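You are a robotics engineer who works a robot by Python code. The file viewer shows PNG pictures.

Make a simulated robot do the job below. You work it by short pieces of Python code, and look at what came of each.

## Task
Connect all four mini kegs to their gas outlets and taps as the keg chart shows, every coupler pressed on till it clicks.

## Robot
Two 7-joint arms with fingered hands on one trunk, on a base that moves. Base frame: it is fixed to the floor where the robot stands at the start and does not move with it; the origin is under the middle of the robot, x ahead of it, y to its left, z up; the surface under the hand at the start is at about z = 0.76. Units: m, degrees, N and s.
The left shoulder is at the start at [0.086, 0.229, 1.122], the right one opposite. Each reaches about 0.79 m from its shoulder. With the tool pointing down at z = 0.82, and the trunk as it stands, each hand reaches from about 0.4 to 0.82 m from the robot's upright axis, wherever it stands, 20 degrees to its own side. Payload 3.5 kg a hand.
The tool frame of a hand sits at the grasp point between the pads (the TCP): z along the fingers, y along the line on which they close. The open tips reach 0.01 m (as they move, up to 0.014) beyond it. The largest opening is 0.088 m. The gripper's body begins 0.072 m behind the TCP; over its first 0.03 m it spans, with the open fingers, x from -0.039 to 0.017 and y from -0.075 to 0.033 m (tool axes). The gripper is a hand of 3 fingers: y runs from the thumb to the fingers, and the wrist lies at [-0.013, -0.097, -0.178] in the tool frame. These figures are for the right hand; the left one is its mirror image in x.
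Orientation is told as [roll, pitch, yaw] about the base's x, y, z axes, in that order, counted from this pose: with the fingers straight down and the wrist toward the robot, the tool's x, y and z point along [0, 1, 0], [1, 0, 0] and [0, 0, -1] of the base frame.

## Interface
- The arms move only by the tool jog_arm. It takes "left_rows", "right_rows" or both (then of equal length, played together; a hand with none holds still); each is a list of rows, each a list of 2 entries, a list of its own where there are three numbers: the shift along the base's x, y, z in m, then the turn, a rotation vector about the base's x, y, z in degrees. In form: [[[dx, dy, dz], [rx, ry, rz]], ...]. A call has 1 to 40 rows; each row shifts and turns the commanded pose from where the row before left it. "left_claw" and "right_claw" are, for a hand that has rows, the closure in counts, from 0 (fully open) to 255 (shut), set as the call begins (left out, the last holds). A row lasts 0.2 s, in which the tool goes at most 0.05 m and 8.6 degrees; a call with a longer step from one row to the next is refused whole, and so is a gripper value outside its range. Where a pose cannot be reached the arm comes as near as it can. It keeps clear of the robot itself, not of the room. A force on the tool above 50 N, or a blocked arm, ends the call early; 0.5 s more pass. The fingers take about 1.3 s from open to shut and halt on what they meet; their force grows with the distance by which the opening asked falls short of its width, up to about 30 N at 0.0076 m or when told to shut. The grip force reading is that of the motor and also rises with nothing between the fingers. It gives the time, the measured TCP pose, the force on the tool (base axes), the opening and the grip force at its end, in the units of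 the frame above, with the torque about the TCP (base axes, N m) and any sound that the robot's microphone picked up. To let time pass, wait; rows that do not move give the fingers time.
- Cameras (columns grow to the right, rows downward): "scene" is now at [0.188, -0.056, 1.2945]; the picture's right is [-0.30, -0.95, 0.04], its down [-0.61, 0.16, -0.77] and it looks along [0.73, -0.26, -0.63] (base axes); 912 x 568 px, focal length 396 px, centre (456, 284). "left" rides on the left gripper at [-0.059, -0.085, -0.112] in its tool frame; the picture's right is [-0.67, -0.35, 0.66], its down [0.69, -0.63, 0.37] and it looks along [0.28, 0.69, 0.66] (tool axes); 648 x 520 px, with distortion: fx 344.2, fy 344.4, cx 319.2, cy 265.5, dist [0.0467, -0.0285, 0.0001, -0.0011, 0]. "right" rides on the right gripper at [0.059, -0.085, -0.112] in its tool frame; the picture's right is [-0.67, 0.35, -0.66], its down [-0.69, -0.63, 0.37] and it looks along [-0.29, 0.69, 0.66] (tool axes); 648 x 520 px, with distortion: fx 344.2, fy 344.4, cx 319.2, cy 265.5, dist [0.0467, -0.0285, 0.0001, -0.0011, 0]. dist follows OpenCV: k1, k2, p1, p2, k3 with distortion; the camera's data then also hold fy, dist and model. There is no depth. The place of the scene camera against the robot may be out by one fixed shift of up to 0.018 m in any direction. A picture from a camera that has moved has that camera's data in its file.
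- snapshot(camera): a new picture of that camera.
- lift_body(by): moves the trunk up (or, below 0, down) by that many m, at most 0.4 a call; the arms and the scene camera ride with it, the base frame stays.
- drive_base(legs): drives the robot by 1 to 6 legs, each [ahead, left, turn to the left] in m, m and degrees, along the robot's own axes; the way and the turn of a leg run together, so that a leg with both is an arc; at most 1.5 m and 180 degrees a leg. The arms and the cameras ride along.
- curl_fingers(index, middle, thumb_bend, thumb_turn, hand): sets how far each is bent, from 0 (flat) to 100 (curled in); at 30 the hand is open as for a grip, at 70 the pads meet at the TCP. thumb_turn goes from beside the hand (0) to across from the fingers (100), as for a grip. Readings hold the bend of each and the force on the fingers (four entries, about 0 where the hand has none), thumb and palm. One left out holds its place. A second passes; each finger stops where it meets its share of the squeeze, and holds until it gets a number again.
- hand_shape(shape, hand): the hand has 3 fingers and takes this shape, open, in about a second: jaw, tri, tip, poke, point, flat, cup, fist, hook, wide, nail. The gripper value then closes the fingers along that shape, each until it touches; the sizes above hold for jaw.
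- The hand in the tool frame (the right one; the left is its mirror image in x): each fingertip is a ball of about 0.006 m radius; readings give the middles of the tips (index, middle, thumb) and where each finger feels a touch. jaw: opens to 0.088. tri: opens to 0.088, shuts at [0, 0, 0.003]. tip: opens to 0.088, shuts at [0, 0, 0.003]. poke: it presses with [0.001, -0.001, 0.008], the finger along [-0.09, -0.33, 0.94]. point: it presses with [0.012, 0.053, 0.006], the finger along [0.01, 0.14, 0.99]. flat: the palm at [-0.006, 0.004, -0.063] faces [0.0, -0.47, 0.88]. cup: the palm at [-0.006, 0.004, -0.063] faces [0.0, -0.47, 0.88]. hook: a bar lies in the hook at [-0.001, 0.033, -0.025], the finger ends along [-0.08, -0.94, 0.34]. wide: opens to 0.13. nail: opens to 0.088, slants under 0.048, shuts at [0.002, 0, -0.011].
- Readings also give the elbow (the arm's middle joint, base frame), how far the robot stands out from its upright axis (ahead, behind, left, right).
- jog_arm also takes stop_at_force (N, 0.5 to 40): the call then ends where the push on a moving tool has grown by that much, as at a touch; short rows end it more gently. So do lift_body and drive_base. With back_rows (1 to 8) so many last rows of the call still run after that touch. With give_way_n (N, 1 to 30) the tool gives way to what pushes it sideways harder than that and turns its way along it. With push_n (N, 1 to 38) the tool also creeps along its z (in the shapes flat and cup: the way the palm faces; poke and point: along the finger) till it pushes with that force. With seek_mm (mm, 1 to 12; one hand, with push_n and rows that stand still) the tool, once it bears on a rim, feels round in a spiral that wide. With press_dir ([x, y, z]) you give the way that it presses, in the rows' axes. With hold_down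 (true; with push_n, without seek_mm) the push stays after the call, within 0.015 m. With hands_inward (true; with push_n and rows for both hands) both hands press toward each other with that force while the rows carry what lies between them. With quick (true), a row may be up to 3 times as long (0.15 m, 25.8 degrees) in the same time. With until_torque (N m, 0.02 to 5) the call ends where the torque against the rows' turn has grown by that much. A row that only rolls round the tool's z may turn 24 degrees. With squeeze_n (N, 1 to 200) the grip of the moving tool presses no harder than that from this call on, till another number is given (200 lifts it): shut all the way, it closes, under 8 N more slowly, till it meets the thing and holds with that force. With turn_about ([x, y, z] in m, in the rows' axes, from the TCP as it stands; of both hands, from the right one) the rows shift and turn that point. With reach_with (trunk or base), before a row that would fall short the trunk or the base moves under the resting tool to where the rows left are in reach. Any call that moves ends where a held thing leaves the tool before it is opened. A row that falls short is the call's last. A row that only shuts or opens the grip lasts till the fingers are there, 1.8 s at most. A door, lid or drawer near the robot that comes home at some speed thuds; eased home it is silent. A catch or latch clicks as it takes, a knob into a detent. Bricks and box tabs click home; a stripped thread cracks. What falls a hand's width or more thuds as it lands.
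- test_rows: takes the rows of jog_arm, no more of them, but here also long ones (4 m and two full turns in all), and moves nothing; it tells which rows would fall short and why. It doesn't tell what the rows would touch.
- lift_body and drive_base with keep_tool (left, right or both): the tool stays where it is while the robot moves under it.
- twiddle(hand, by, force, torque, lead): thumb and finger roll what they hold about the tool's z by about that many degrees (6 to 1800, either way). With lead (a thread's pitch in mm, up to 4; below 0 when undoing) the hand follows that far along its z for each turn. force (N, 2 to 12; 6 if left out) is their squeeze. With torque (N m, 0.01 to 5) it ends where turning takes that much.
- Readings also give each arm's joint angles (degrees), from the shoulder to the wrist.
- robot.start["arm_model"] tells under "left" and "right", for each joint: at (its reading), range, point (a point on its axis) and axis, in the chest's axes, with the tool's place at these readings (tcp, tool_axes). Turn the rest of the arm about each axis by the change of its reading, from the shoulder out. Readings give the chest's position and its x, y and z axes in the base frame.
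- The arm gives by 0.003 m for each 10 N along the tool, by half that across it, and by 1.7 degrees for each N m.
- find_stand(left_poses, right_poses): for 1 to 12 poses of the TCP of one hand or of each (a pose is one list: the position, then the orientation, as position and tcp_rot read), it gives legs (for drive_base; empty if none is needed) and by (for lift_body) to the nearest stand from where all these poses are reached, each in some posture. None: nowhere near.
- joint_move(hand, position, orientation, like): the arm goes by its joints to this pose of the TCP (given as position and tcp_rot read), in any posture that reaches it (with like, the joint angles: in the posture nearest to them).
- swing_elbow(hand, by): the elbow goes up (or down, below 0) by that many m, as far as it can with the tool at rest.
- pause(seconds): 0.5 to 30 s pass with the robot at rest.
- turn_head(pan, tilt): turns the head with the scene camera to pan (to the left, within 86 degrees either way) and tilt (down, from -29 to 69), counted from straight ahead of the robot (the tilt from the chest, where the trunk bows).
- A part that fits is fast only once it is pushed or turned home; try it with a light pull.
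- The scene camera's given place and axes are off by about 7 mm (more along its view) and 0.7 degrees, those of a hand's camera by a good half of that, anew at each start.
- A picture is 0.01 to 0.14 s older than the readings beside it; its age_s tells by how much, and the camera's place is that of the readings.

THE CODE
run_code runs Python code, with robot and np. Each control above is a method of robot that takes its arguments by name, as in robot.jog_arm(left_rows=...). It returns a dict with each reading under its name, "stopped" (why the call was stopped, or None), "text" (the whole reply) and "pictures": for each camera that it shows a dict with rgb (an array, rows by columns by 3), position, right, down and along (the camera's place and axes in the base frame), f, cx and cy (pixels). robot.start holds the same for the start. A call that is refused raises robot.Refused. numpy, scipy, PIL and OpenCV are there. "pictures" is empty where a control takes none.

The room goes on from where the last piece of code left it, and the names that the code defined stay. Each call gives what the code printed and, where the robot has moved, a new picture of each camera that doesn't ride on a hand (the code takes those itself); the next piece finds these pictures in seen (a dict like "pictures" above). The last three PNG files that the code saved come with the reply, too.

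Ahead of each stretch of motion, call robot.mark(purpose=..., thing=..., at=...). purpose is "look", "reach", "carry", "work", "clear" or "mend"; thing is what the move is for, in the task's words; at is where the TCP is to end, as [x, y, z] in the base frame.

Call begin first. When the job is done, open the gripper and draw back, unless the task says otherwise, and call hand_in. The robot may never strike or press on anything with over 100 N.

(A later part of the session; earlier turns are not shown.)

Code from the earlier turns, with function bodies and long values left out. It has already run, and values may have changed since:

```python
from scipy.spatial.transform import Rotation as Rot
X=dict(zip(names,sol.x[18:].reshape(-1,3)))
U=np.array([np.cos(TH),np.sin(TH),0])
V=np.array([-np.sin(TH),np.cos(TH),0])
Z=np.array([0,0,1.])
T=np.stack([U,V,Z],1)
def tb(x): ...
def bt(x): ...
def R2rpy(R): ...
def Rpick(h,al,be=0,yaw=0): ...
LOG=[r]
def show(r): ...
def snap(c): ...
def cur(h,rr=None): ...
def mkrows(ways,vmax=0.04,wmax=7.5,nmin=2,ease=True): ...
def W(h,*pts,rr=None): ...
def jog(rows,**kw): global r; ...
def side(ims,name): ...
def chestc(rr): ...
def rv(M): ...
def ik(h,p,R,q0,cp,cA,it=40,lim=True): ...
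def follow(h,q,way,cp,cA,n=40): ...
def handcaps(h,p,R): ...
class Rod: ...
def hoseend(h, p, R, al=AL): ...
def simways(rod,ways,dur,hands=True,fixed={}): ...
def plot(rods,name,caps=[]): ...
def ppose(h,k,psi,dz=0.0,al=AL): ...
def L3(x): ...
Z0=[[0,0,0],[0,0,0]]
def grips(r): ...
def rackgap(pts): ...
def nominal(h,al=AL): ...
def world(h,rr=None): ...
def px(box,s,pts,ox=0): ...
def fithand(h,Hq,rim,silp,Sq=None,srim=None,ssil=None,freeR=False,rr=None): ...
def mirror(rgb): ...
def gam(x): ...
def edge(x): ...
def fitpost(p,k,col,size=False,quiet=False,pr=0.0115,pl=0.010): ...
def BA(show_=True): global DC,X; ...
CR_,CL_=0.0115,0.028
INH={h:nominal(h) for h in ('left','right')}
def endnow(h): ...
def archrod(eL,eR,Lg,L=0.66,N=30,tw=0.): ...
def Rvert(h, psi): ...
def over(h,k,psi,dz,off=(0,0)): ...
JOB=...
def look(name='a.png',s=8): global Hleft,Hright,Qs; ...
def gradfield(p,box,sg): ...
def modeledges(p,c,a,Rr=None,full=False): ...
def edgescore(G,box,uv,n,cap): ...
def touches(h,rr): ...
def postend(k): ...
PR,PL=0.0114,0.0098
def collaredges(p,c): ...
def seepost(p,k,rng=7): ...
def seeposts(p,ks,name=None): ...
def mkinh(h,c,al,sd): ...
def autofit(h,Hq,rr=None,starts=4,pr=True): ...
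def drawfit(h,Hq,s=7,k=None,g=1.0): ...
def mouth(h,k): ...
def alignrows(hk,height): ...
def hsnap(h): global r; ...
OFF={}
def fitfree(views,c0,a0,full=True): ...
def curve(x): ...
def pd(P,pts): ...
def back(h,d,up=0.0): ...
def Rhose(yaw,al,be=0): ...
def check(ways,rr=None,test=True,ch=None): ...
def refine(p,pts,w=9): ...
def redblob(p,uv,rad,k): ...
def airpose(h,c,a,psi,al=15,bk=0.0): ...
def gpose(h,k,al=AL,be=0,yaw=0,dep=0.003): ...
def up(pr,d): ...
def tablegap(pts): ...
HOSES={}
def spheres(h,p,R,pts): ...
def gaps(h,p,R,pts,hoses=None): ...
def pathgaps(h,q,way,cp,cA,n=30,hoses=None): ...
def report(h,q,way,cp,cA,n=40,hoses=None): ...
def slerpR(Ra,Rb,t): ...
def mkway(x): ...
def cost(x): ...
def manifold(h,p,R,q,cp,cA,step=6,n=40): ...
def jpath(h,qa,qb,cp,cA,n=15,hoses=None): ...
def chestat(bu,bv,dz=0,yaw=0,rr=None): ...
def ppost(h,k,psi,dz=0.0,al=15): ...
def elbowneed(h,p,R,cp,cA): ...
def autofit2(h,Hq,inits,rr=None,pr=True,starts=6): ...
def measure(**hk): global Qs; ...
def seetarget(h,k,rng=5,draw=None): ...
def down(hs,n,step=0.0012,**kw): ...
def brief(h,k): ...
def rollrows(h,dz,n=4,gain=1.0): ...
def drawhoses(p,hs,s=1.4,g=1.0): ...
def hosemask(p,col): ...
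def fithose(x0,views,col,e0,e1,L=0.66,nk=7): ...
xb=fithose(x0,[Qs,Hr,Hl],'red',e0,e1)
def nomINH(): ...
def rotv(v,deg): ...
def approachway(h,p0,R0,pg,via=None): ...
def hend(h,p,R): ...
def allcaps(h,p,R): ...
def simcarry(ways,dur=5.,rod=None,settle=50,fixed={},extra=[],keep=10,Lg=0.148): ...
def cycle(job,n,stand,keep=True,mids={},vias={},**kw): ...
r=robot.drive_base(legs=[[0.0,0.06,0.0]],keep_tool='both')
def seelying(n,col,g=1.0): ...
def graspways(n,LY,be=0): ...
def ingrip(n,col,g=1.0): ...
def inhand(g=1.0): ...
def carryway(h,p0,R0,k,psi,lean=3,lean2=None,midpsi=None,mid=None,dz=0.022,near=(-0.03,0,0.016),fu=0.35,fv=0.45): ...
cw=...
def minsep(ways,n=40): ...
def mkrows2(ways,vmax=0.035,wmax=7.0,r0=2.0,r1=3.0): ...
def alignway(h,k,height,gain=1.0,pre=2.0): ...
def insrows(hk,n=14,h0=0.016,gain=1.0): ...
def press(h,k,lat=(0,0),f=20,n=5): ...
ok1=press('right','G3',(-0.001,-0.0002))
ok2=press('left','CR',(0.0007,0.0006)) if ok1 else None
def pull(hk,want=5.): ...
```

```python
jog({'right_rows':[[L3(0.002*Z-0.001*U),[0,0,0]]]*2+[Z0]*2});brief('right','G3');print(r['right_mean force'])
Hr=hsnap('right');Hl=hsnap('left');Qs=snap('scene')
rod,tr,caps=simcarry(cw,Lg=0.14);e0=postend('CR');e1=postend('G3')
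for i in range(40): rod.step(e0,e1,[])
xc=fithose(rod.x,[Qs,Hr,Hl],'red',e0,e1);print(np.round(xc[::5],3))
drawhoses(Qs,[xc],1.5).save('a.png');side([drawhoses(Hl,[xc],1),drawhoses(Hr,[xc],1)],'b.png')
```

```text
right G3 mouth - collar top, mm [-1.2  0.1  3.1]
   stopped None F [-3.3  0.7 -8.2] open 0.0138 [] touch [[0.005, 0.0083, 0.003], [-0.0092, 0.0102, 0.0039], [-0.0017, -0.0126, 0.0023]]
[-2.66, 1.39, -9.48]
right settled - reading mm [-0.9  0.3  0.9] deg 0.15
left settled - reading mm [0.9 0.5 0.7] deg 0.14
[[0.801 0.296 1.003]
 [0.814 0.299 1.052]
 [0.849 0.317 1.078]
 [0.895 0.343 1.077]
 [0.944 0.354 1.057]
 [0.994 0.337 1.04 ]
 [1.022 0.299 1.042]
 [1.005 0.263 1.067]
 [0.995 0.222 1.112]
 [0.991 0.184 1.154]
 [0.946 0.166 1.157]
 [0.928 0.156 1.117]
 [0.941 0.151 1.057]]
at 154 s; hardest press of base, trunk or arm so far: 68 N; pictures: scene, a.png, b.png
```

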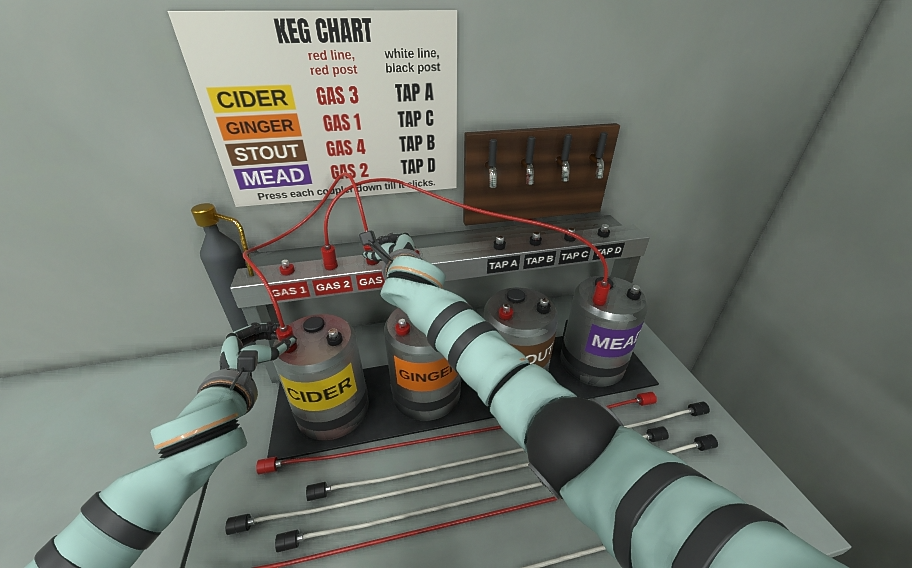

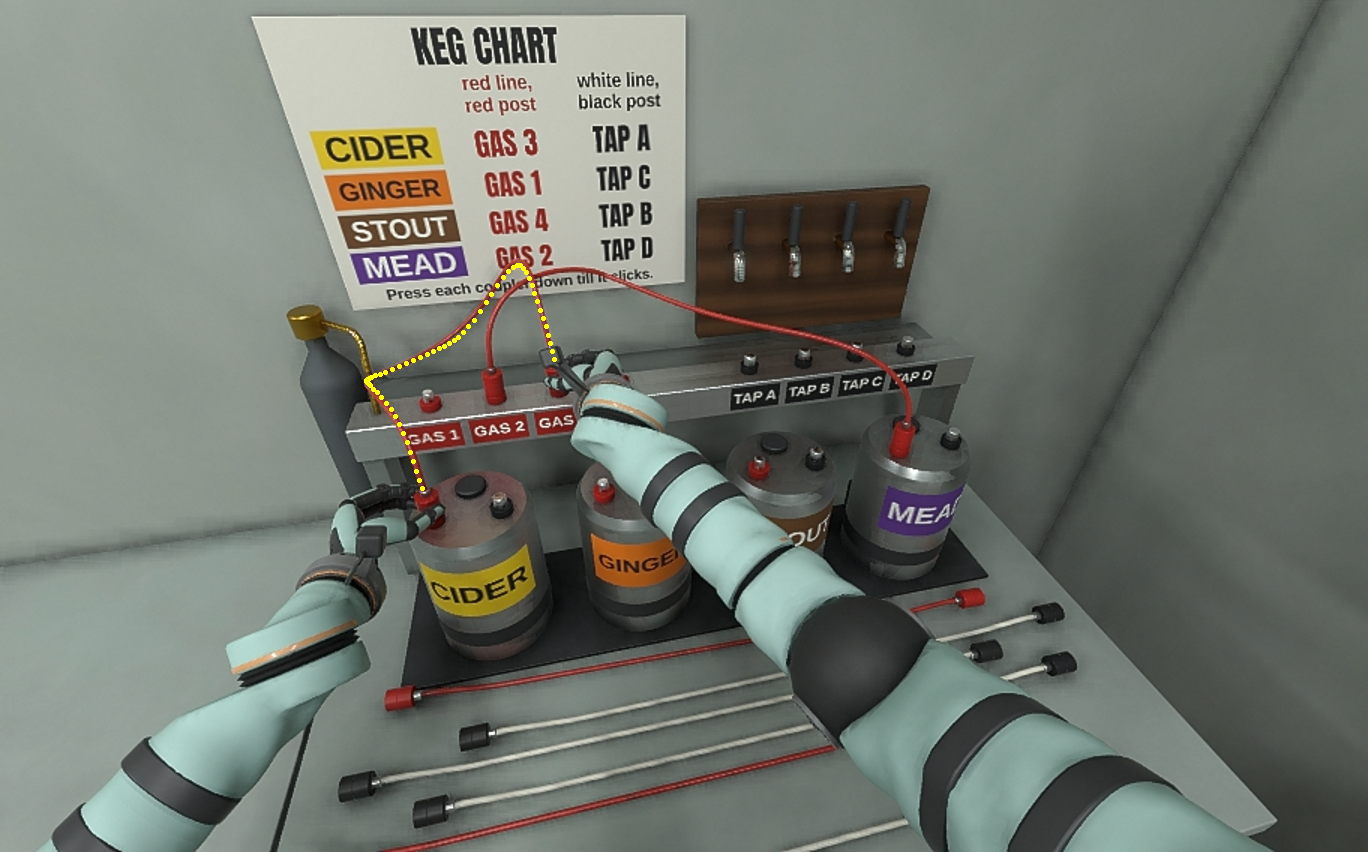

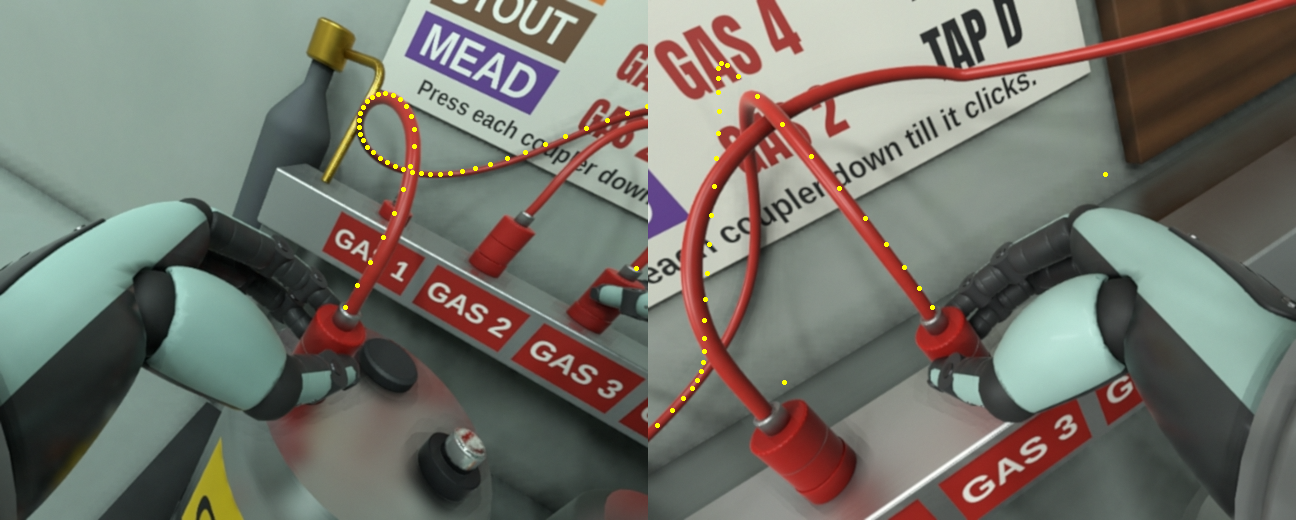

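```python
HOSES['c']=xc
xb=fithose(xb,[Qs,Hr,Hl],'red',postend('G2'),postend('MR'));print(np.round(xb[::5],3));HOSES['b']=xb
side([drawhoses(Qs,[xb],1),drawhoses(Hr,[xb],1)],'a.png')
def retreatway(h,end,Rend=None):
    p,R=cur(h);Rend=R if Rend is None else Rend
    return [(0,p,R),(0.15,*back(h,0.008,0.014)),(0.45,back(h,0.05,0.032)[0],R),(1,bt(end),Rend)]
rw={'left':retreatway('left',(0.71,0.39,1.01),slerpR(cur('left')[1],Rpick('left',15),0.15)),'right':retreatway('right',(0.73,-0.04,1.08),slerpR(cur('right')[1],Rpick('right',15),0.15))}
cp,cA=chestc(r);qr={h:report(h,np.array(r[h+'_joint angles']),rw[h],cp,cA) for h in rw}
def cycle2(job,n,stand,start,mids={},vias={},ck={},be=0,**kw):
    c_,A_=chestat(*stand,0,0);out={}
    for h,(k,psi) in zip(('left','right'),JOB[job]):
        q,p,R=start[h];q,e,_=ik(h,p,R,q,c_,A_)
        pk=gpose(h,h[0].upper()+str(n),be=be);pg=up(pk,0.07)
        q=report(h,q,approachway(h,p,R,pg,vias.get(h)),c_,A_,n=25);q=report(h,q,[(0,*pg),(1,*pk)],c_,A_,n=5)
        out[h]=carryway(h,*pk,k,psi,mid=mids.get(h),**{**kw,**ck.get(h,{})});q=report(h,q,out[h],c_,A_,n=35)
    minsep(out);return out
INHs=dict(INH);nomINH()
st={'left':(qr['left'],*rw['left'][-1][1:]),'right':(qr['right'],rw['right'][-1][1]-0.13*V,rw['right'][-1][2])}
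cw=cycle2('d',4,(0.14,0.062),st,mids=dict(left=(0.74,0.21,1.08),right=(0.67,-0.16,1.05)),lean=3,lean2=8,fu=0.5)
rod,tr,caps=simcarry(cw,Lg=0.14);plot([rod.x,xb,xc]+tr[5:8],'b.png',caps);INH.update(INHs)
```

```text
[[ 0.941  0.226  1.057]
 [ 0.951  0.213  1.109]
 [ 0.976  0.178  1.139]
 [ 1.002  0.131  1.143]
 [ 1.007  0.079  1.13 ]
 [ 0.989  0.031  1.114]
 [ 0.954 -0.011  1.105]
 [ 0.916 -0.051  1.104]
 [ 0.881 -0.093  1.104]
 [ 0.852 -0.14   1.101]
 [ 0.828 -0.187  1.086]
 [ 0.81  -0.226  1.053]
 [ 0.803 -0.244  1.003]]
left end q [ 25.  54. -28. 120.  20. -58. 137.] err 0.000 limit margin [ 91.  51. 115.  24. 144. 105.  27.] {'table': '0.120@0.00', 'handtable': '0.206@0.00', 'rack': '1.000@0.00', 'keg': '0.010@0.00', 'mani': '0.087@0.00', 'hose': '0.006@0.13'}
right end q [ 30.  33.  -4. 120.  42. -82. 110.] err 0.000 limit margin [ 96.  28. 130.  24. 122.  82.  44.] {'table': '0.115@0.92', 'handtable': '0.261@0.00', 'rack': '0.186@1.00', 'keg': '0.061@0.00', 'mani': '0.012@0.00', 'hose': '0.006@0.10'}
left end q [ 28.  80. -54. 122.  39. -71.  87.] err 0.000 limit margin [ 80.  52.  93.  18. 122.  93.  40.] {'table': '0.192@1.00', 'handtable': '0.070@1.00', 'rack': '1.000@0.00', 'keg': '0.102@0.00', 'mani': '0.177@0.00', 'hose': '0.113@0.00'}
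left end q [ 24.  71. -58. 111.  28. -65.  86.] err 0.000 limit margin [ 90.  67.  89.  22. 125.  93.  85.] {'table': '0.122@1.00', 'handtable': '0.000@1.00', 'rack': '1.000@0.00', 'keg': '0.177@0.00', 'mani': '0.294@0.00', 'hose': '0.236@0.00'}
left end q [ 69.  14. -37.  49.  -1. -37. 151.] err 0.000 limit margin [ 90.  37.  89.  20. 118.  97.  21.] {'table': '0.122@0.00', 'handtable': '0.000@0.00', 'rack': '1.000@0.00', 'keg': '0.073@1.00', 'mani': '0.032@1.00', 'hose': '0.011@1.00'}
right end q [ 10.  55. -25. 125.  42. -93.  70.] err 0.000 limit margin [ 76.  56. 122.  11. 100.  64.  62.] {'table': '0.116@0.00', 'handtable': '0.070@1.00', 'rack': '-0.042@0.79', 'keg': '0.113@0.00', 'mani': '0.171@0.00', 'hose': '0.066@0.00'}
right end q [  9.  51. -31. 114.  29. -81.  67.] err 0.000 limit margin [ 75.  74. 116.  19. 122.  71. 102.] {'table': '0.122@1.00', 'handtable': '0.000@1.00', 'rack': '-0.036@0.00', 'keg': '0.134@0.00', 'mani': '0.293@0.00', 'hose': '0.215@0.00'}
right end q [ 30.  10. -11.  97.   5. -49. 115.] err 0.000 limit margin [ 71.  33. 116.  13. 107.  75.  57.] {'table': '0.077@0.88', 'handtable': '0.000@0.00', 'rack': '-0.040@0.29', 'keg': '0.028@1.00', 'mani': '0.087@1.00', 'hose': '0.079@1.00'}
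hand-hand gap 0.144 TCP span start 0.697 max 0.697
at 154 s; hardest press of base, trunk or arm so far: 68 N; pictures: a.png, b.png
```

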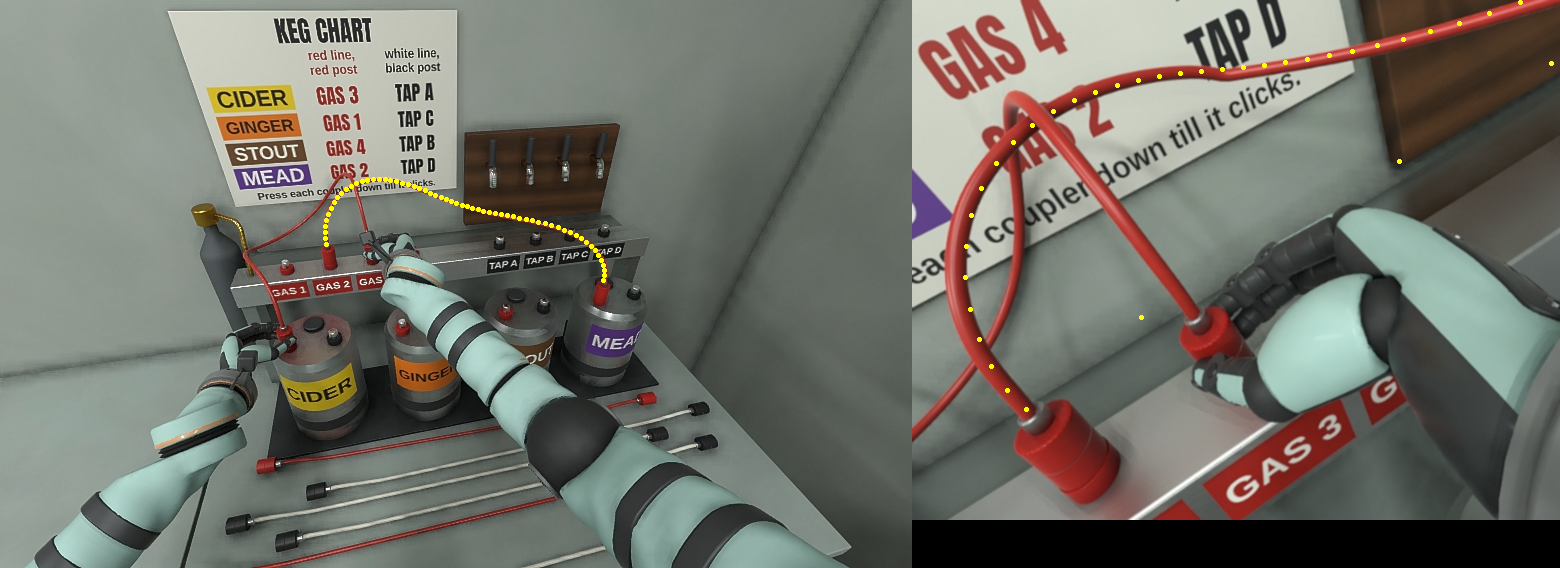

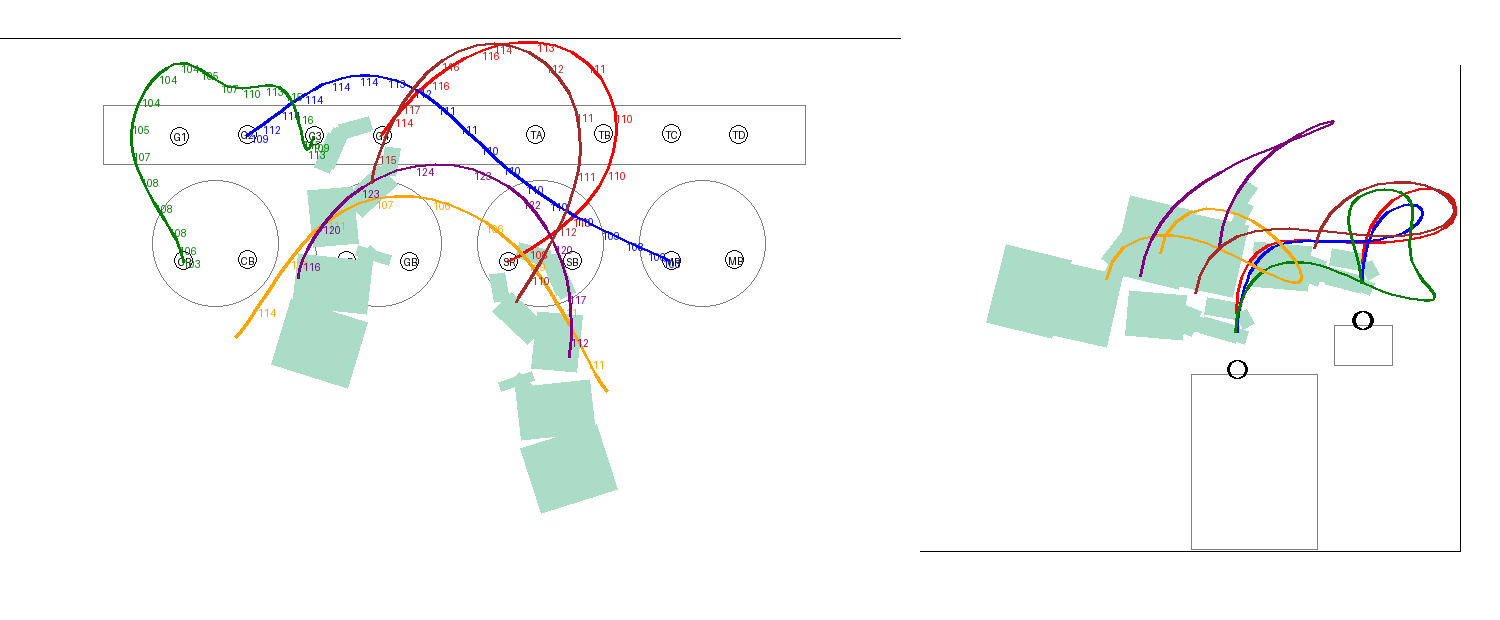

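```python
rows=mkrows2(rw,vmax=0.025,r0=3);rows={k:[Z0]*3+v for k,v in rows.items()};print(len(rows['left_rows']))
robot.mark(purpose='clear',thing='red couplers on CIDER red post and GAS 3',at=L3(rw['right'][-1][1]))
jog(rows,left_claw=150,right_claw=150);show(r)
cp,cA=chestc(r)
for qq,pts in manifold('right',*cur('right'),r['right_joint angles'],cp,cA,step=8,n=14)[::2]:
    c_,A_=chestat(0.14,0.062);p,R=cur('right');p=p-0.13*V;pk=gpose('right','R4');pg=up(pk,0.07)
    g,Q,E,_,_=pathgaps('right',qq,approachway('right',p,R,pg),c_,A_,20);g2,Q2,_,_,_=pathgaps('right',Q[-1],[(0,*pg),(1,*pk)],c_,A_,4)
    print(np.round(qq),np.round(tb(pts[3]),3),'-> pick',np.round(Q2[-1]),'rack %.3f table %.3f'%(min(g['rack'].min(),g2['rack'].min()),min(g['table'].min(),g2['table'].min())))
```

```text
18
t 160.8 stopped None
left uvz [0.7061 0.3907 1.012 ] rot [-59.3, -8.2, 20.9] F [-0.7 -0.7 -0.2] open 0.037 grip 0.0 elbow [0.298 0.659 1.032] q [25.2, 54.1, -27.5, 119.9, 20.5, -58.1, 136.2]
right uvz [ 0.7293 -0.0413  1.0829] rot [58.5, -6.2, -56.8] F [ 0.8 -1.   0.7] open 0.0373 grip 0.0 elbow [ 0.336 -0.211  0.996] q [30.2, 36.8, -6.7, 119.6, 42.1, -79.1, 112.7]
   left joints allow a turn about the tool's z of: [320.0, -80.0]
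   right joints allow a turn about the tool's z of: [70.0, -340.0]
   trunk travel left (down, up): [-0.274, 0.18]
   robot x, y, heading: [0.1884, 0.1408, -17.8]
   stands out: [0.622, 0.256, 0.528, 0.49]
   chest position: [0.2027, 0.1203, 1.201]
   hardest press of base, trunk or arm so far: 68 N
   stops so far: 3
[ 47. -23.  42. 121.  31. -97.  53.] [0.383 0.067 0.987] -> pick [  0.  -1.  11. 113.  17. -81.   8.] rack 0.202 table 0.085
[ 42. -16.  33. 120.  34. -96.  61.] [0.376 0.033 0.964] -> pick [ -1.   9.   4. 113.  19. -82.  19.] rack 0.155 table 0.078
[ 37.  -8.  24. 120.  36. -95.  70.] [ 0.37  -0.009  0.947] -> pick [ -1.  18.  -3. 113.  22. -83.  29.] rack 0.112 table 0.075
[ 33.   1.  17. 120.  39. -92.  80.] [ 0.364 -0.057  0.937] -> pick [  0.  26.  -9. 113.  24. -83.  38.] rack 0.074 table 0.078
[ 31.  11.  10. 120.  40. -89.  89.] [ 0.359 -0.107  0.938] -> pick [  2.  34. -15. 113.  26. -83.  48.] rack 0.035 table 0.081
[ 30.  21.   3. 119.  42. -86.  99.] [ 0.355 -0.157  0.949] -> pick [  4.  42. -22. 114.  28. -82.  57.] rack -0.003 table 0.093
[ 30.  32.  -3. 119.  42. -81. 108.] [ 0.354 -0.203  0.97 ] -> pick [  8.  50. -30. 114.  29. -81.  66.] rack -0.039 table 0.115
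[ 32.  47. -14. 120.  42. -75. 122.] [ 0.354 -0.26   1.018] -> pick [ 16.  59. -43. 114.  31. -79.  78.] rack -0.076 table 0.122
[ 35.  56. -22. 120.  40. -70. 131.] [ 0.356 -0.288  1.055] -> pick [ 23.  64. -52. 115.  31. -78.  85.] rack -0.086 table 0.122
[ 40.  63. -30. 120.  39. -66. 140.] [ 0.359 -0.306  1.094] -> pick [ 29.  67. -61. 115.  31. -77.  91.] rack -0.088 table 0.122
[ 46.  70. -40. 120.  36. -63. 148.] [ 0.363 -0.316  1.13 ] -> pick [ 36.  69. -71. 115.  31. -75.  97.] rack -0.087 table 0.122
[ 54.  74. -50. 121.  34. -61. 155.] [ 0.367 -0.321  1.162] -> pick [ 44.  70. -80. 115.  31. -74. 103.] rack -0.084 table 0.122
[ 62.  78. -61. 121.  31. -59. 162.] [ 0.371 -0.321  1.191] -> pick [ 52.  71. -91. 115.  30. -73. 108.] rack -0.081 table 0.122
[ 71.  80. -72. 121.  28. -57. 168.] [ 0.375 -0.319  1.216] -> pick [  60.   70. -101.  115.   30.  -72.  114.] rack -0.078 table 0.122
at 161 s; hardest press of base, trunk or arm so far: 68 N; pictures: scene
```

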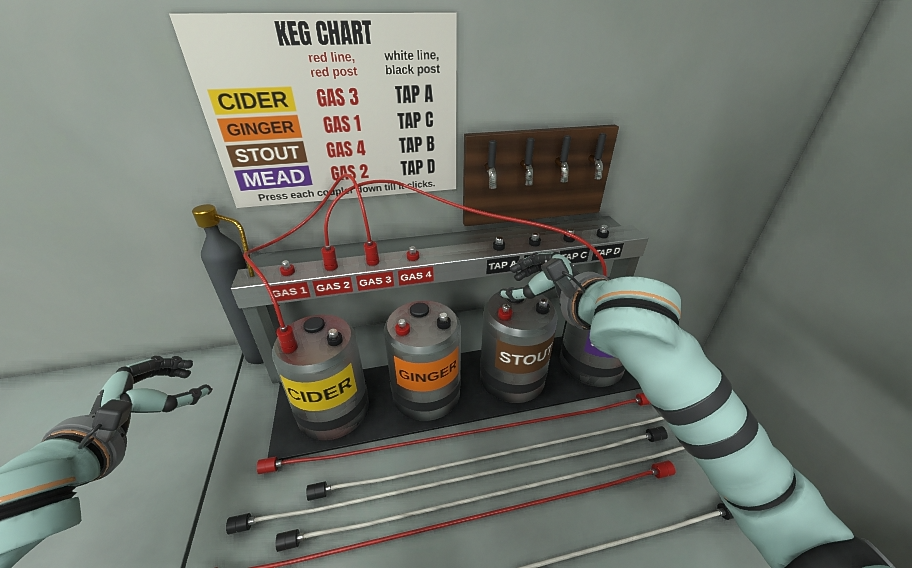

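```python
robot.mark(purpose='reach',thing='third red gas line (both couplers)',at=L3(gpose('right','R4')[0]))
r=robot.swing_elbow(hand='right',by=-0.07);LOG.append(r);show(r)
nomINH()
for bv in (0.08,):
    st={'left':(np.array(r['left_joint angles']),*cur('left')),'right':(np.array(r['right_joint angles']),cur('right')[0]+(bv-0.192)*V,cur('right')[1])}
    cw=cycle2('d',4,(0.141,bv),st,mids=dict(left=(0.74,0.19,1.08),right=(0.67,-0.16,1.05)),lean=3,lean2=8,fu=0.5)
```

```text
t 161.8 stopped None
left uvz [0.7062 0.3909 1.0117] rot [-59.3, -8.1, 20.9] F [ 0.4 -0.4  0.2] open 0.037 grip 0.0 elbow [0.3   0.663 1.036] q [25.3, 54.1, -27.4, 120.0, 20.7, -58.3, 136.2]
right uvz [ 0.7293 -0.0406  1.0823] rot [58.5, -6.1, -56.7] F [-0.2 -0.6  0.3] open 0.0374 grip 0.0 elbow [ 0.341 -0.108  0.946] q [30.5, 14.6, 7.8, 119.7, 41.3, -88.4, 92.5]
   right hand out of reach, approached as far as the arm can: row 1
   trunk travel left (down, up): [-0.274, 0.18]
   robot x, y, heading: [0.1884, 0.1407, -17.8]
   stands out: [0.621, 0.256, 0.528, 0.371]
   chest position: [0.201, 0.1201, 1.2012]
   hardest press of base, trunk or arm so far: 68 N
   stops so far: 3
left end q [ 29.  77. -55. 123.  40. -75.  88.] err 0.000 limit margin [ 81.  55.  92.  16. 121.  89.  40.] {'table': '0.192@1.00', 'handtable': '0.070@1.00', 'rack': '1.000@0.00', 'keg': '0.106@0.00', 'mani': '0.181@0.00', 'hose': '0.117@0.00'}
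left end q [ 26.  68. -58. 112.  29. -69.  88.] err 0.000 limit margin [ 92.  70.  89.  21. 124.  89.  84.] {'table': '0.122@1.00', 'handtable': '0.000@1.00', 'rack': '1.000@0.00', 'keg': '0.177@0.00', 'mani': '0.294@0.00', 'hose': '0.236@0.00'}
left end q [ 72.  12. -38.  44.  -3. -36. 153.] err 0.000 limit margin [ 92.  35.  89.  18. 117.  93.  19.] {'table': '0.122@0.00', 'handtable': '0.000@0.00', 'rack': '1.000@0.00', 'keg': '0.073@1.00', 'mani': '0.032@1.00', 'hose': '0.011@1.00'}
right end q [  3.  38.  -8. 123.  40. -96.  49.] err 0.000 limit margin [ 69.  38. 138.  11.  98.  49.  79.] {'table': '0.083@0.00', 'handtable': '0.070@1.00', 'rack': '0.037@1.00', 'keg': '0.112@0.00', 'mani': '0.172@0.00', 'hose': '0.070@0.00'}
right end q [  1.  37. -14. 113.  28. -80.  46.] err 0.000 limit margin [ 67.  60. 133.  21. 124.  68. 123.] {'table': '0.114@1.00', 'handtable': '0.000@1.00', 'rack': '0.037@0.00', 'keg': '0.134@0.00', 'mani': '0.293@0.00', 'hose': '0.215@0.00'}
right end q [ 29.  -2.   3.  98.  12. -48.  91.] err 0.000 limit margin [ 67.  19. 132.  14. 100.  72.  78.] {'table': '0.075@0.85', 'handtable': '0.000@0.00', 'rack': '0.044@0.09', 'keg': '0.028@1.00', 'mani': '0.087@1.00', 'hose': '0.079@1.00'}
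hand-hand gap 0.144 TCP span start 0.697 max 0.697
at 162 s; hardest press of base, trunk or arm so far: 68 N; pictures: scene
```

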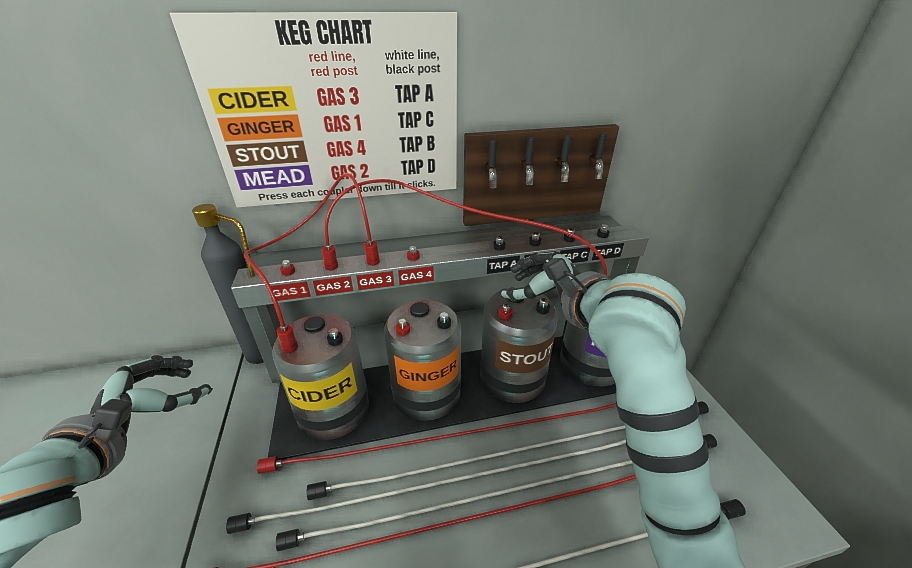

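```python
c_,A_=chestat(0.141,0.08);q0,p,R=st['right'];q0,e,_=ik('right',p,R,q0,c_,A_);pk=gpose('right','R4');pg=up(pk,0.07)
def shaped(h,p,R,pg,x):
    w=approachway(h,p,R,pg);t,pm,Rm=w[1];return [w[0],(t,pm+T@x[:3]*0.1,Rot.from_rotvec(T@x[3:6]*0.5).as_matrix()@Rm),w[2]]
for i in range(6):
    for s_ in (-0.7,0.7):
        x=np.zeros(6);x[i]=s_;g,Q,E,_,_=pathgaps('right',q0,shaped('right',p,R,pg,x),c_,A_,20);print(i,s_,np.round(Q[-1]),'rack %.3f table %.3f keg %.3f hose %.3f'%(g['rack'].min(),g['table'].min(),g['keg'].min(),g['hose'].min()))
for like in ([0,15,8,123,30,-98,20],[0,22,3,123,35,-98,30]):
    q1,e,pts=ik('right',*pg,like,c_,A_);g,o=jpath('right',q0,q1,c_,A_);print(np.round(q1),{k:round(float(v),3) for k,v in g.items()},[tuple(np.round(tb(x[0]),2).tolist()) for x in o[::3]])
```

```text
0 -0.7 [  9.  59. -24. 124.  43. -89.  68.] rack -0.083 table 0.083 keg 0.112 hose 0.070
0 0.7 [  3.  40.  -9. 123.  40. -96.  51.] rack 0.031 table 0.083 keg 0.061 hose 0.063
1 -0.7 [  3.  35.  -6. 123.  39. -97.  46.] rack 0.031 table 0.083 keg 0.109 hose 0.070
1 0.7 [  4.  42. -10. 123.  41. -95.  53.] rack 0.022 table 0.083 keg 0.111 hose 0.070
2 -0.7 [  3.  40.  -9. 123.  40. -96.  51.] rack 0.031 table 0.083 keg 0.091 hose 0.070
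2 0.7 [  2.  34.  -5. 123.  39. -97.  45.] rack 0.040 table 0.083 keg 0.112 hose 0.070
3 -0.7 [  4.  43. -11. 123.  41. -95.  54.] rack 0.020 table 0.083 keg 0.112 hose 0.070
3 0.7 [  3.  35.  -6. 123.  39. -97.  47.] rack 0.049 table 0.083 keg 0.112 hose 0.070
4 -0.7 [  3.  42. -10. 123.  41. -95.  52.] rack 0.024 table 0.083 keg 0.112 hose 0.070
4 0.7 [  2.  35.  -5. 123.  39. -97.  46.] rack 0.052 table 0.083 keg 0.111 hose 0.070
5 -0.7 [  4.  42. -10. 123.  41. -95.  53.] rack 0.022 table 0.083 keg 0.112 hose 0.070
5 0.7 [  3.  36.  -6. 123.  39. -97.  47.] rack 0.029 table 0.083 keg 0.112 hose 0.070
[   3.   12.    8.  123.   32. -100.   23.] {'table': 0.08, 'handtable': 0.07, 'rack': 0.155, 'keg': 0.061, 'mani': 0.171, 'hose': 0.07} [(0.73, -0.15, 1.08), (0.71, -0.18, 1.02), (0.68, -0.2, 0.96), (0.64, -0.23, 0.91), (0.6, -0.26, 0.87)]
[  2.  20.   3. 123.  35. -99.  32.] {'table': 0.081, 'handtable': 0.07, 'rack': 0.115, 'keg': 0.061, 'mani': 0.171, 'hose': 0.07} [(0.73, -0.15, 1.08), (0.71, -0.18, 1.02), (0.68, -0.2, 0.96), (0.64, -0.23, 0.91), (0.6, -0.26, 0.87)]
at 162 s; hardest press of base, trunk or arm so far: 68 N; pictures: none, as the robot has not moved
```

```python
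def baseuv(): return tb(np.r_[r['robot x, y, heading'][:2],0])[:2]
def toprepick(n,like,be=0,vias={}):
    global r
    cp,cA=chestc(r);wl=approachway('left',*cur('left'),up(gpose('left','L%d'%n,be=be),0.07),vias.get('left'));report('left',np.array(r['left_joint angles']),wl,cp,cA)
    pg=up(gpose('right','R%d'%n,be=be),0.07);q1,e,pts=ik('right',*pg,like,cp,cA);g,o=jpath('right',np.array(r['right_joint angles']),q1,cp,cA)
    print('right',np.round(q1),round(e,4),{k:round(float(v),3) for k,v in g.items()})
    assert g['rack']>0.07 and g['table']>0.04 and g['keg']>0.035 and g['hose']>0.02 and e<1e-3
    robot.mark(purpose='reach',thing='couplers of the next line',at=L3(pg[0]))
    r=robot.joint_move(hand='right',position=L3(pg[0]),orientation=L3(R2rpy(pg[1])),like=L3(q1));LOG.append(r)
    robot.mark(purpose='reach',thing='couplers of the next line',at=L3(wl[-1][1]))
    jog(mkrows2({'left':wl},vmax=0.04,wmax=7.5));show(r)
r=robot.drive_base(legs=[[0.003,-0.112,0.1]],keep_tool='left');LOG.append(r);print(baseuv(),r['stopped'],r['stands out'],r['robot x, y, heading'])
toprepick(4,[2,17,5,123,33,-99,28])
LY=seelying(4,'red')
```

```text
[0.14076515 0.08386742] None [0.622, 0.257, 0.574, 0.371] [0.1596, 0.0371, -17.5]
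left end q [ 29.  77. -54. 123.  41. -75.  88.] err 0.000 limit margin [ 82.  55.  93.  17. 120.  89.  41.] {'table': '0.192@1.00', 'handtable': '0.070@1.00', 'rack': '1.000@0.00', 'keg': '0.104@0.00', 'mani': '0.178@0.00', 'hose': '0.115@0.00'}
right [   3.   17.    5.  123.   34. -100.   28.] 0.0 {'table': 0.081, 'handtable': 0.07, 'rack': 0.132, 'keg': 0.06, 'mani': 0.169, 'hose': 0.068}
t 169.6 stopped None
left uvz [0.571  0.4196 0.8457] rot [15.1, 0.6, -18.1] F [-0.4 -0.2  0. ] open 0.037 grip 0.0 elbow [0.286 0.603 1.13 ] q [31.1, 77.8, -56.1, 123.3, 41.9, -75.3, 88.0]
right uvz [ 0.5721 -0.2752  0.8449] rot [-15.0, 0.0, -17.9] F [-0.1  0.4 -0.2] open 0.0374 grip 0.0 elbow [ 0.198 -0.249  0.904] q [3.2, 16.9, 5.3, 123.2, 34.2, -100.8, 28.9]
   left joints allow a turn about the tool's z of: [290.0, -130.0]
   trunk travel left (down, up): [-0.274, 0.18]
   robot x, y, heading: [0.1597, 0.0372, -17.5]
   stands out: [0.484, 0.257, 0.568, 0.401]
   chest position: [0.171, 0.0138, 1.1979]
   hardest press of base, trunk or arm so far: 68 N
   stops so far: 3
left settled - reading mm [ 0.1 -0.3  1.3] deg 0.16
L4 du,dv mm, yaw, R, L [ 0.06 -0.1  -0.41 11.5  28.  ] n 63 med 0.58
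right settled - reading mm [-0.2 -0.3  0.7] deg 0.10
R4 du,dv mm, yaw, R, L [ 0.36  1.63 -0.07 11.5  28.  ] n 64 med 0.77
at 170 s; hardest press of base, trunk or arm so far: 68 N; pictures: scene, a.png, b.png
```

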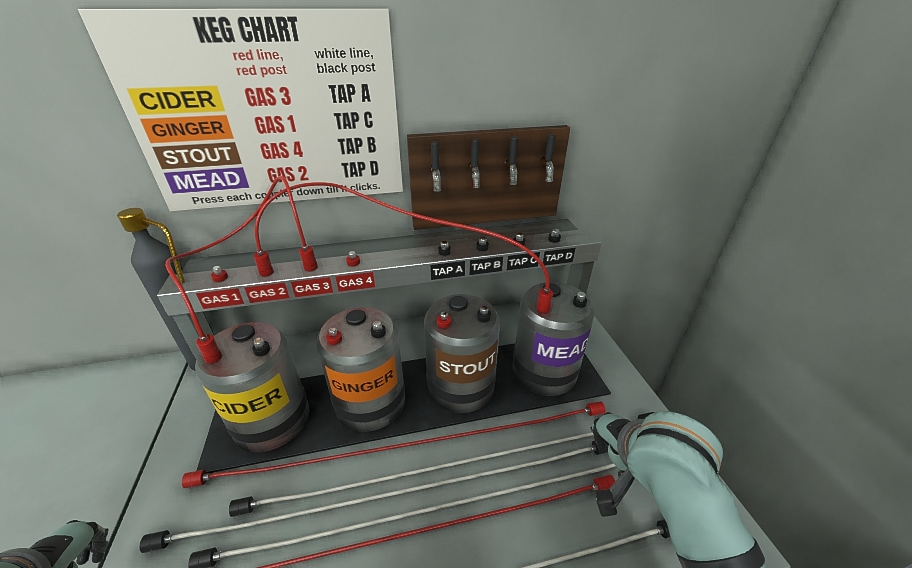

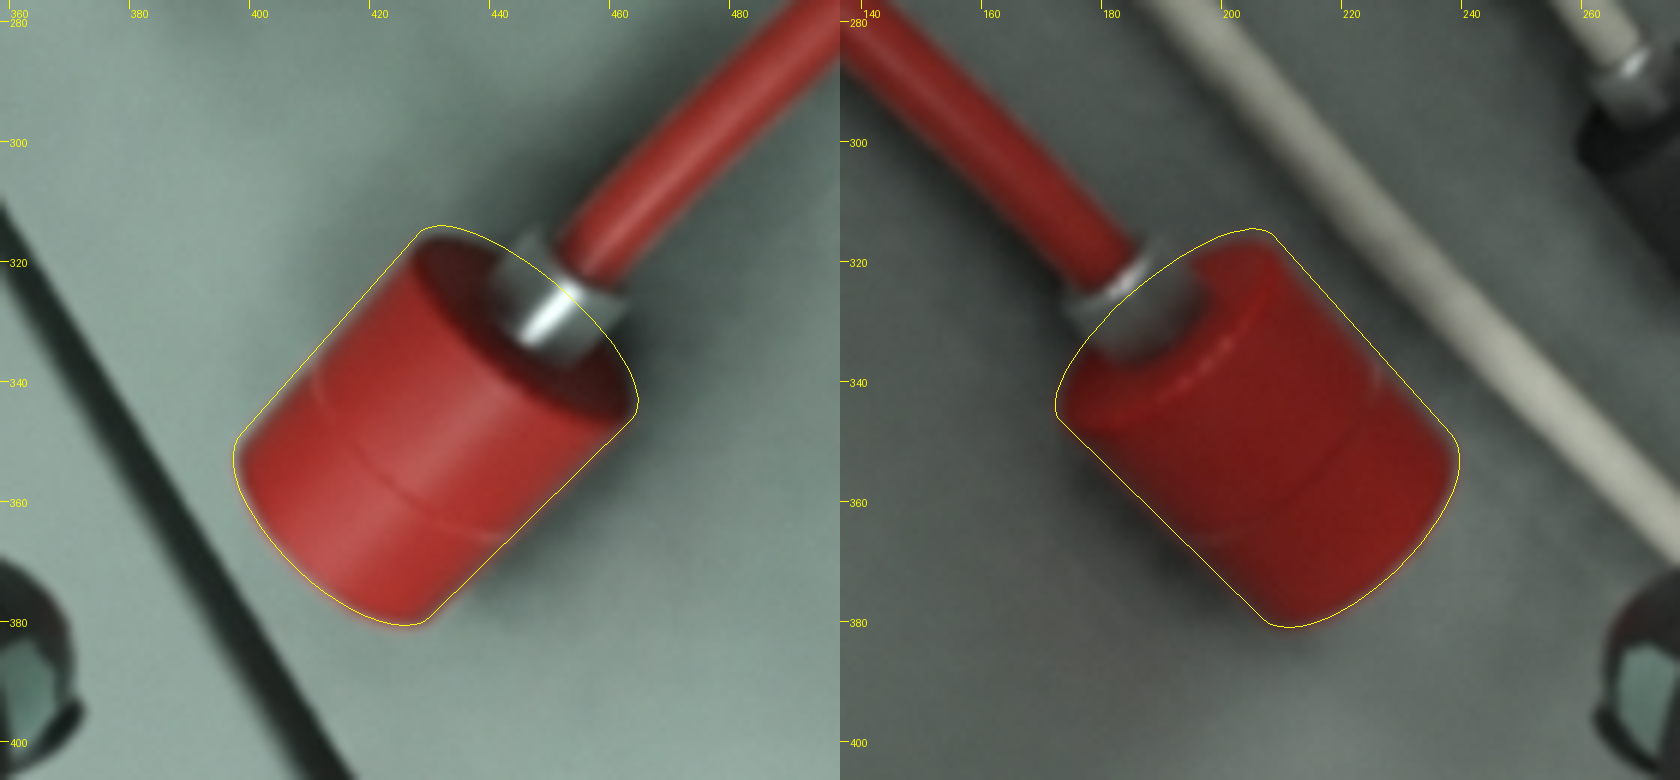

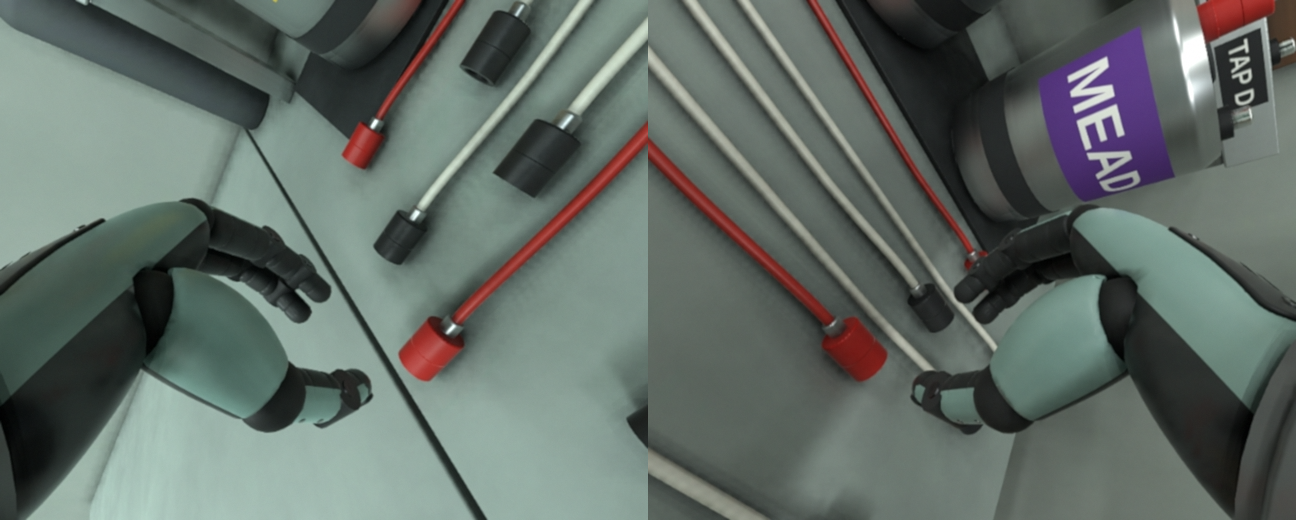

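```python
ways=graspways(4,LY);ways['right'][1]=(1,ways['right'][1][1]-0.0012*U,ways['right'][1][2])
rows=mkrows(ways,vmax=0.016)
robot.mark(purpose='reach',thing='third red gas line (both couplers)',at=L3(ways['right'][1][1]))
jog(rows,right_claw=162);print(r['stopped'],r['stands out']);ingrip(4,'red')
```

```text
None [0.482, 0.257, 0.555, 0.405]
left settled - reading mm [ 1.  -0.1  0.5] deg 0.11
left coupler in tool by pose [3.3 0.7 1.4] F [ 0.2 -0.9 -0.6]
right settled - reading mm [1.5 1.1 1.3] deg 0.06
right coupler in tool by pose [-1.6 -0.4  3.6] F [ 0.4 -1.5  4.1]
at 172 s; hardest press of base, trunk or arm so far: 68 N; pictures: scene, a.png
```

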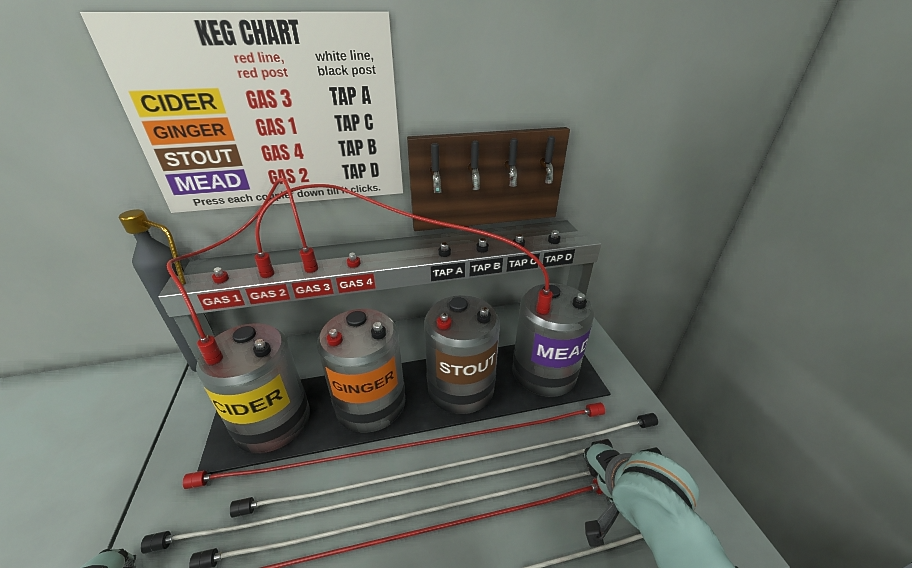

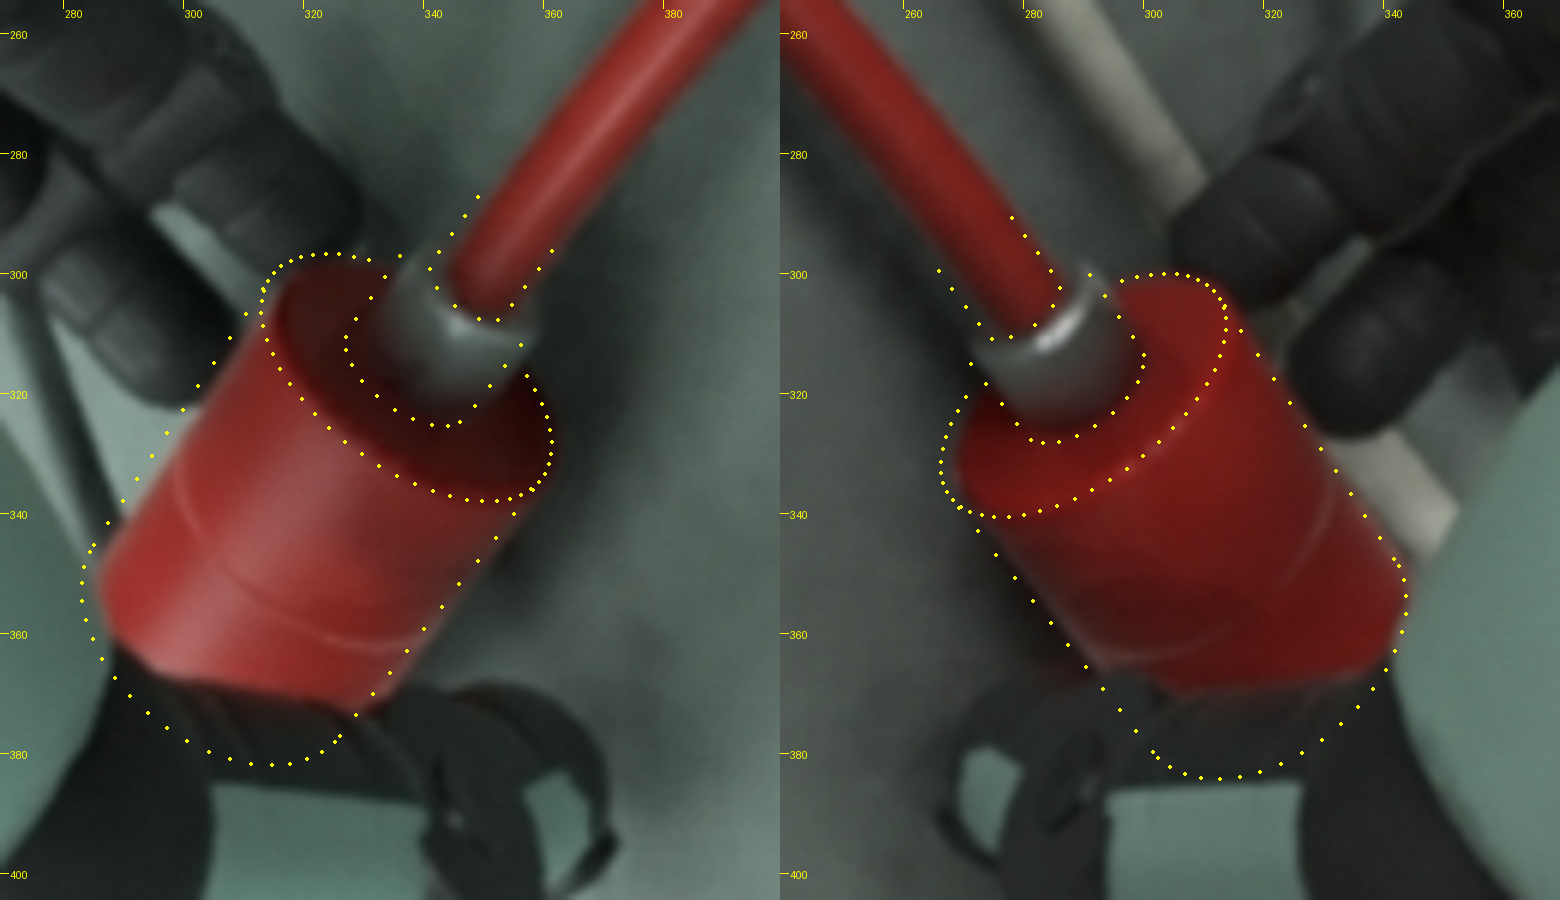

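```python
jog({'left_rows':[[[0,0,0.0012],[0,0,0]]]+[Z0]*6,'right_rows':[[[0,0,0.001],[0,0,0]]]+[Z0]*6},left_claw=255,right_claw=255,squeeze_n=26);print(r['t'],r['stopped'],r['right_mean force']);grips(r)
inhand()
```

```text
174.0 None [0.19, 0.2, 0.09]
left open 0.0153 ff [14.1, 9.1, 0.0, 0.1, 22.9, 0.1] tips [[-0.0039, 0.0122, 0.0026], [0.0089, 0.0121, 0.0036], [-0.0008, -0.0157, 0.0019]] touch [[-0.0043, 0.0097, 0.0031], [0.009, 0.0088, 0.0041], [-0.0014, -0.0134, 0.002]]
right open 0.0112 ff [0.4, 0.0, 0.0, 0.1, 0.4, 0.1] tips [[0.0043, 0.0069, 0.0009], [-0.0084, 0.0023, -0.0012], [0.0035, 0.0006, -0.0017]] touch [[0.0058, 0.0149, -0.0219], None, [0.0029, -0.0058, -0.0207]]
left settled - reading mm [1.4 0.3 1.6] deg 0.13
  score 152.0 [ 2.8 -2.1  3.3] alpha 15.9 side 6.4 tilt [  6. -57.] scale 0.996
  score 133.3 [ 2.6 -1.3  3.8] alpha 29.2 side -8.9 tilt [ -9.3 -54.8] scale 0.996
  score 152.0 [ 2.7 -2.1  3.3] alpha 15.9 side 6.4 tilt [  6. -57.] scale 0.996
right settled - reading mm [1.3 2.  0.7] deg 0.06
  score 67.7 [-1.3 -4.  -4.2] alpha 15.1 side -0.9 tilt [-1.1 57.3] scale 0.940
  score 95.4 [ -6.1   0.7 -13.4] alpha -16.8 side -16.8 tilt [-16.7  46.6] scale 0.994
  score 130.3 [ -1.9   1.9 -13.6] alpha -11.3 side 17.2 tilt [16.8 49.1] scale 0.978
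at 175 s; hardest press of base, trunk or arm so far: 68 N; pictures: scene, a.png
```

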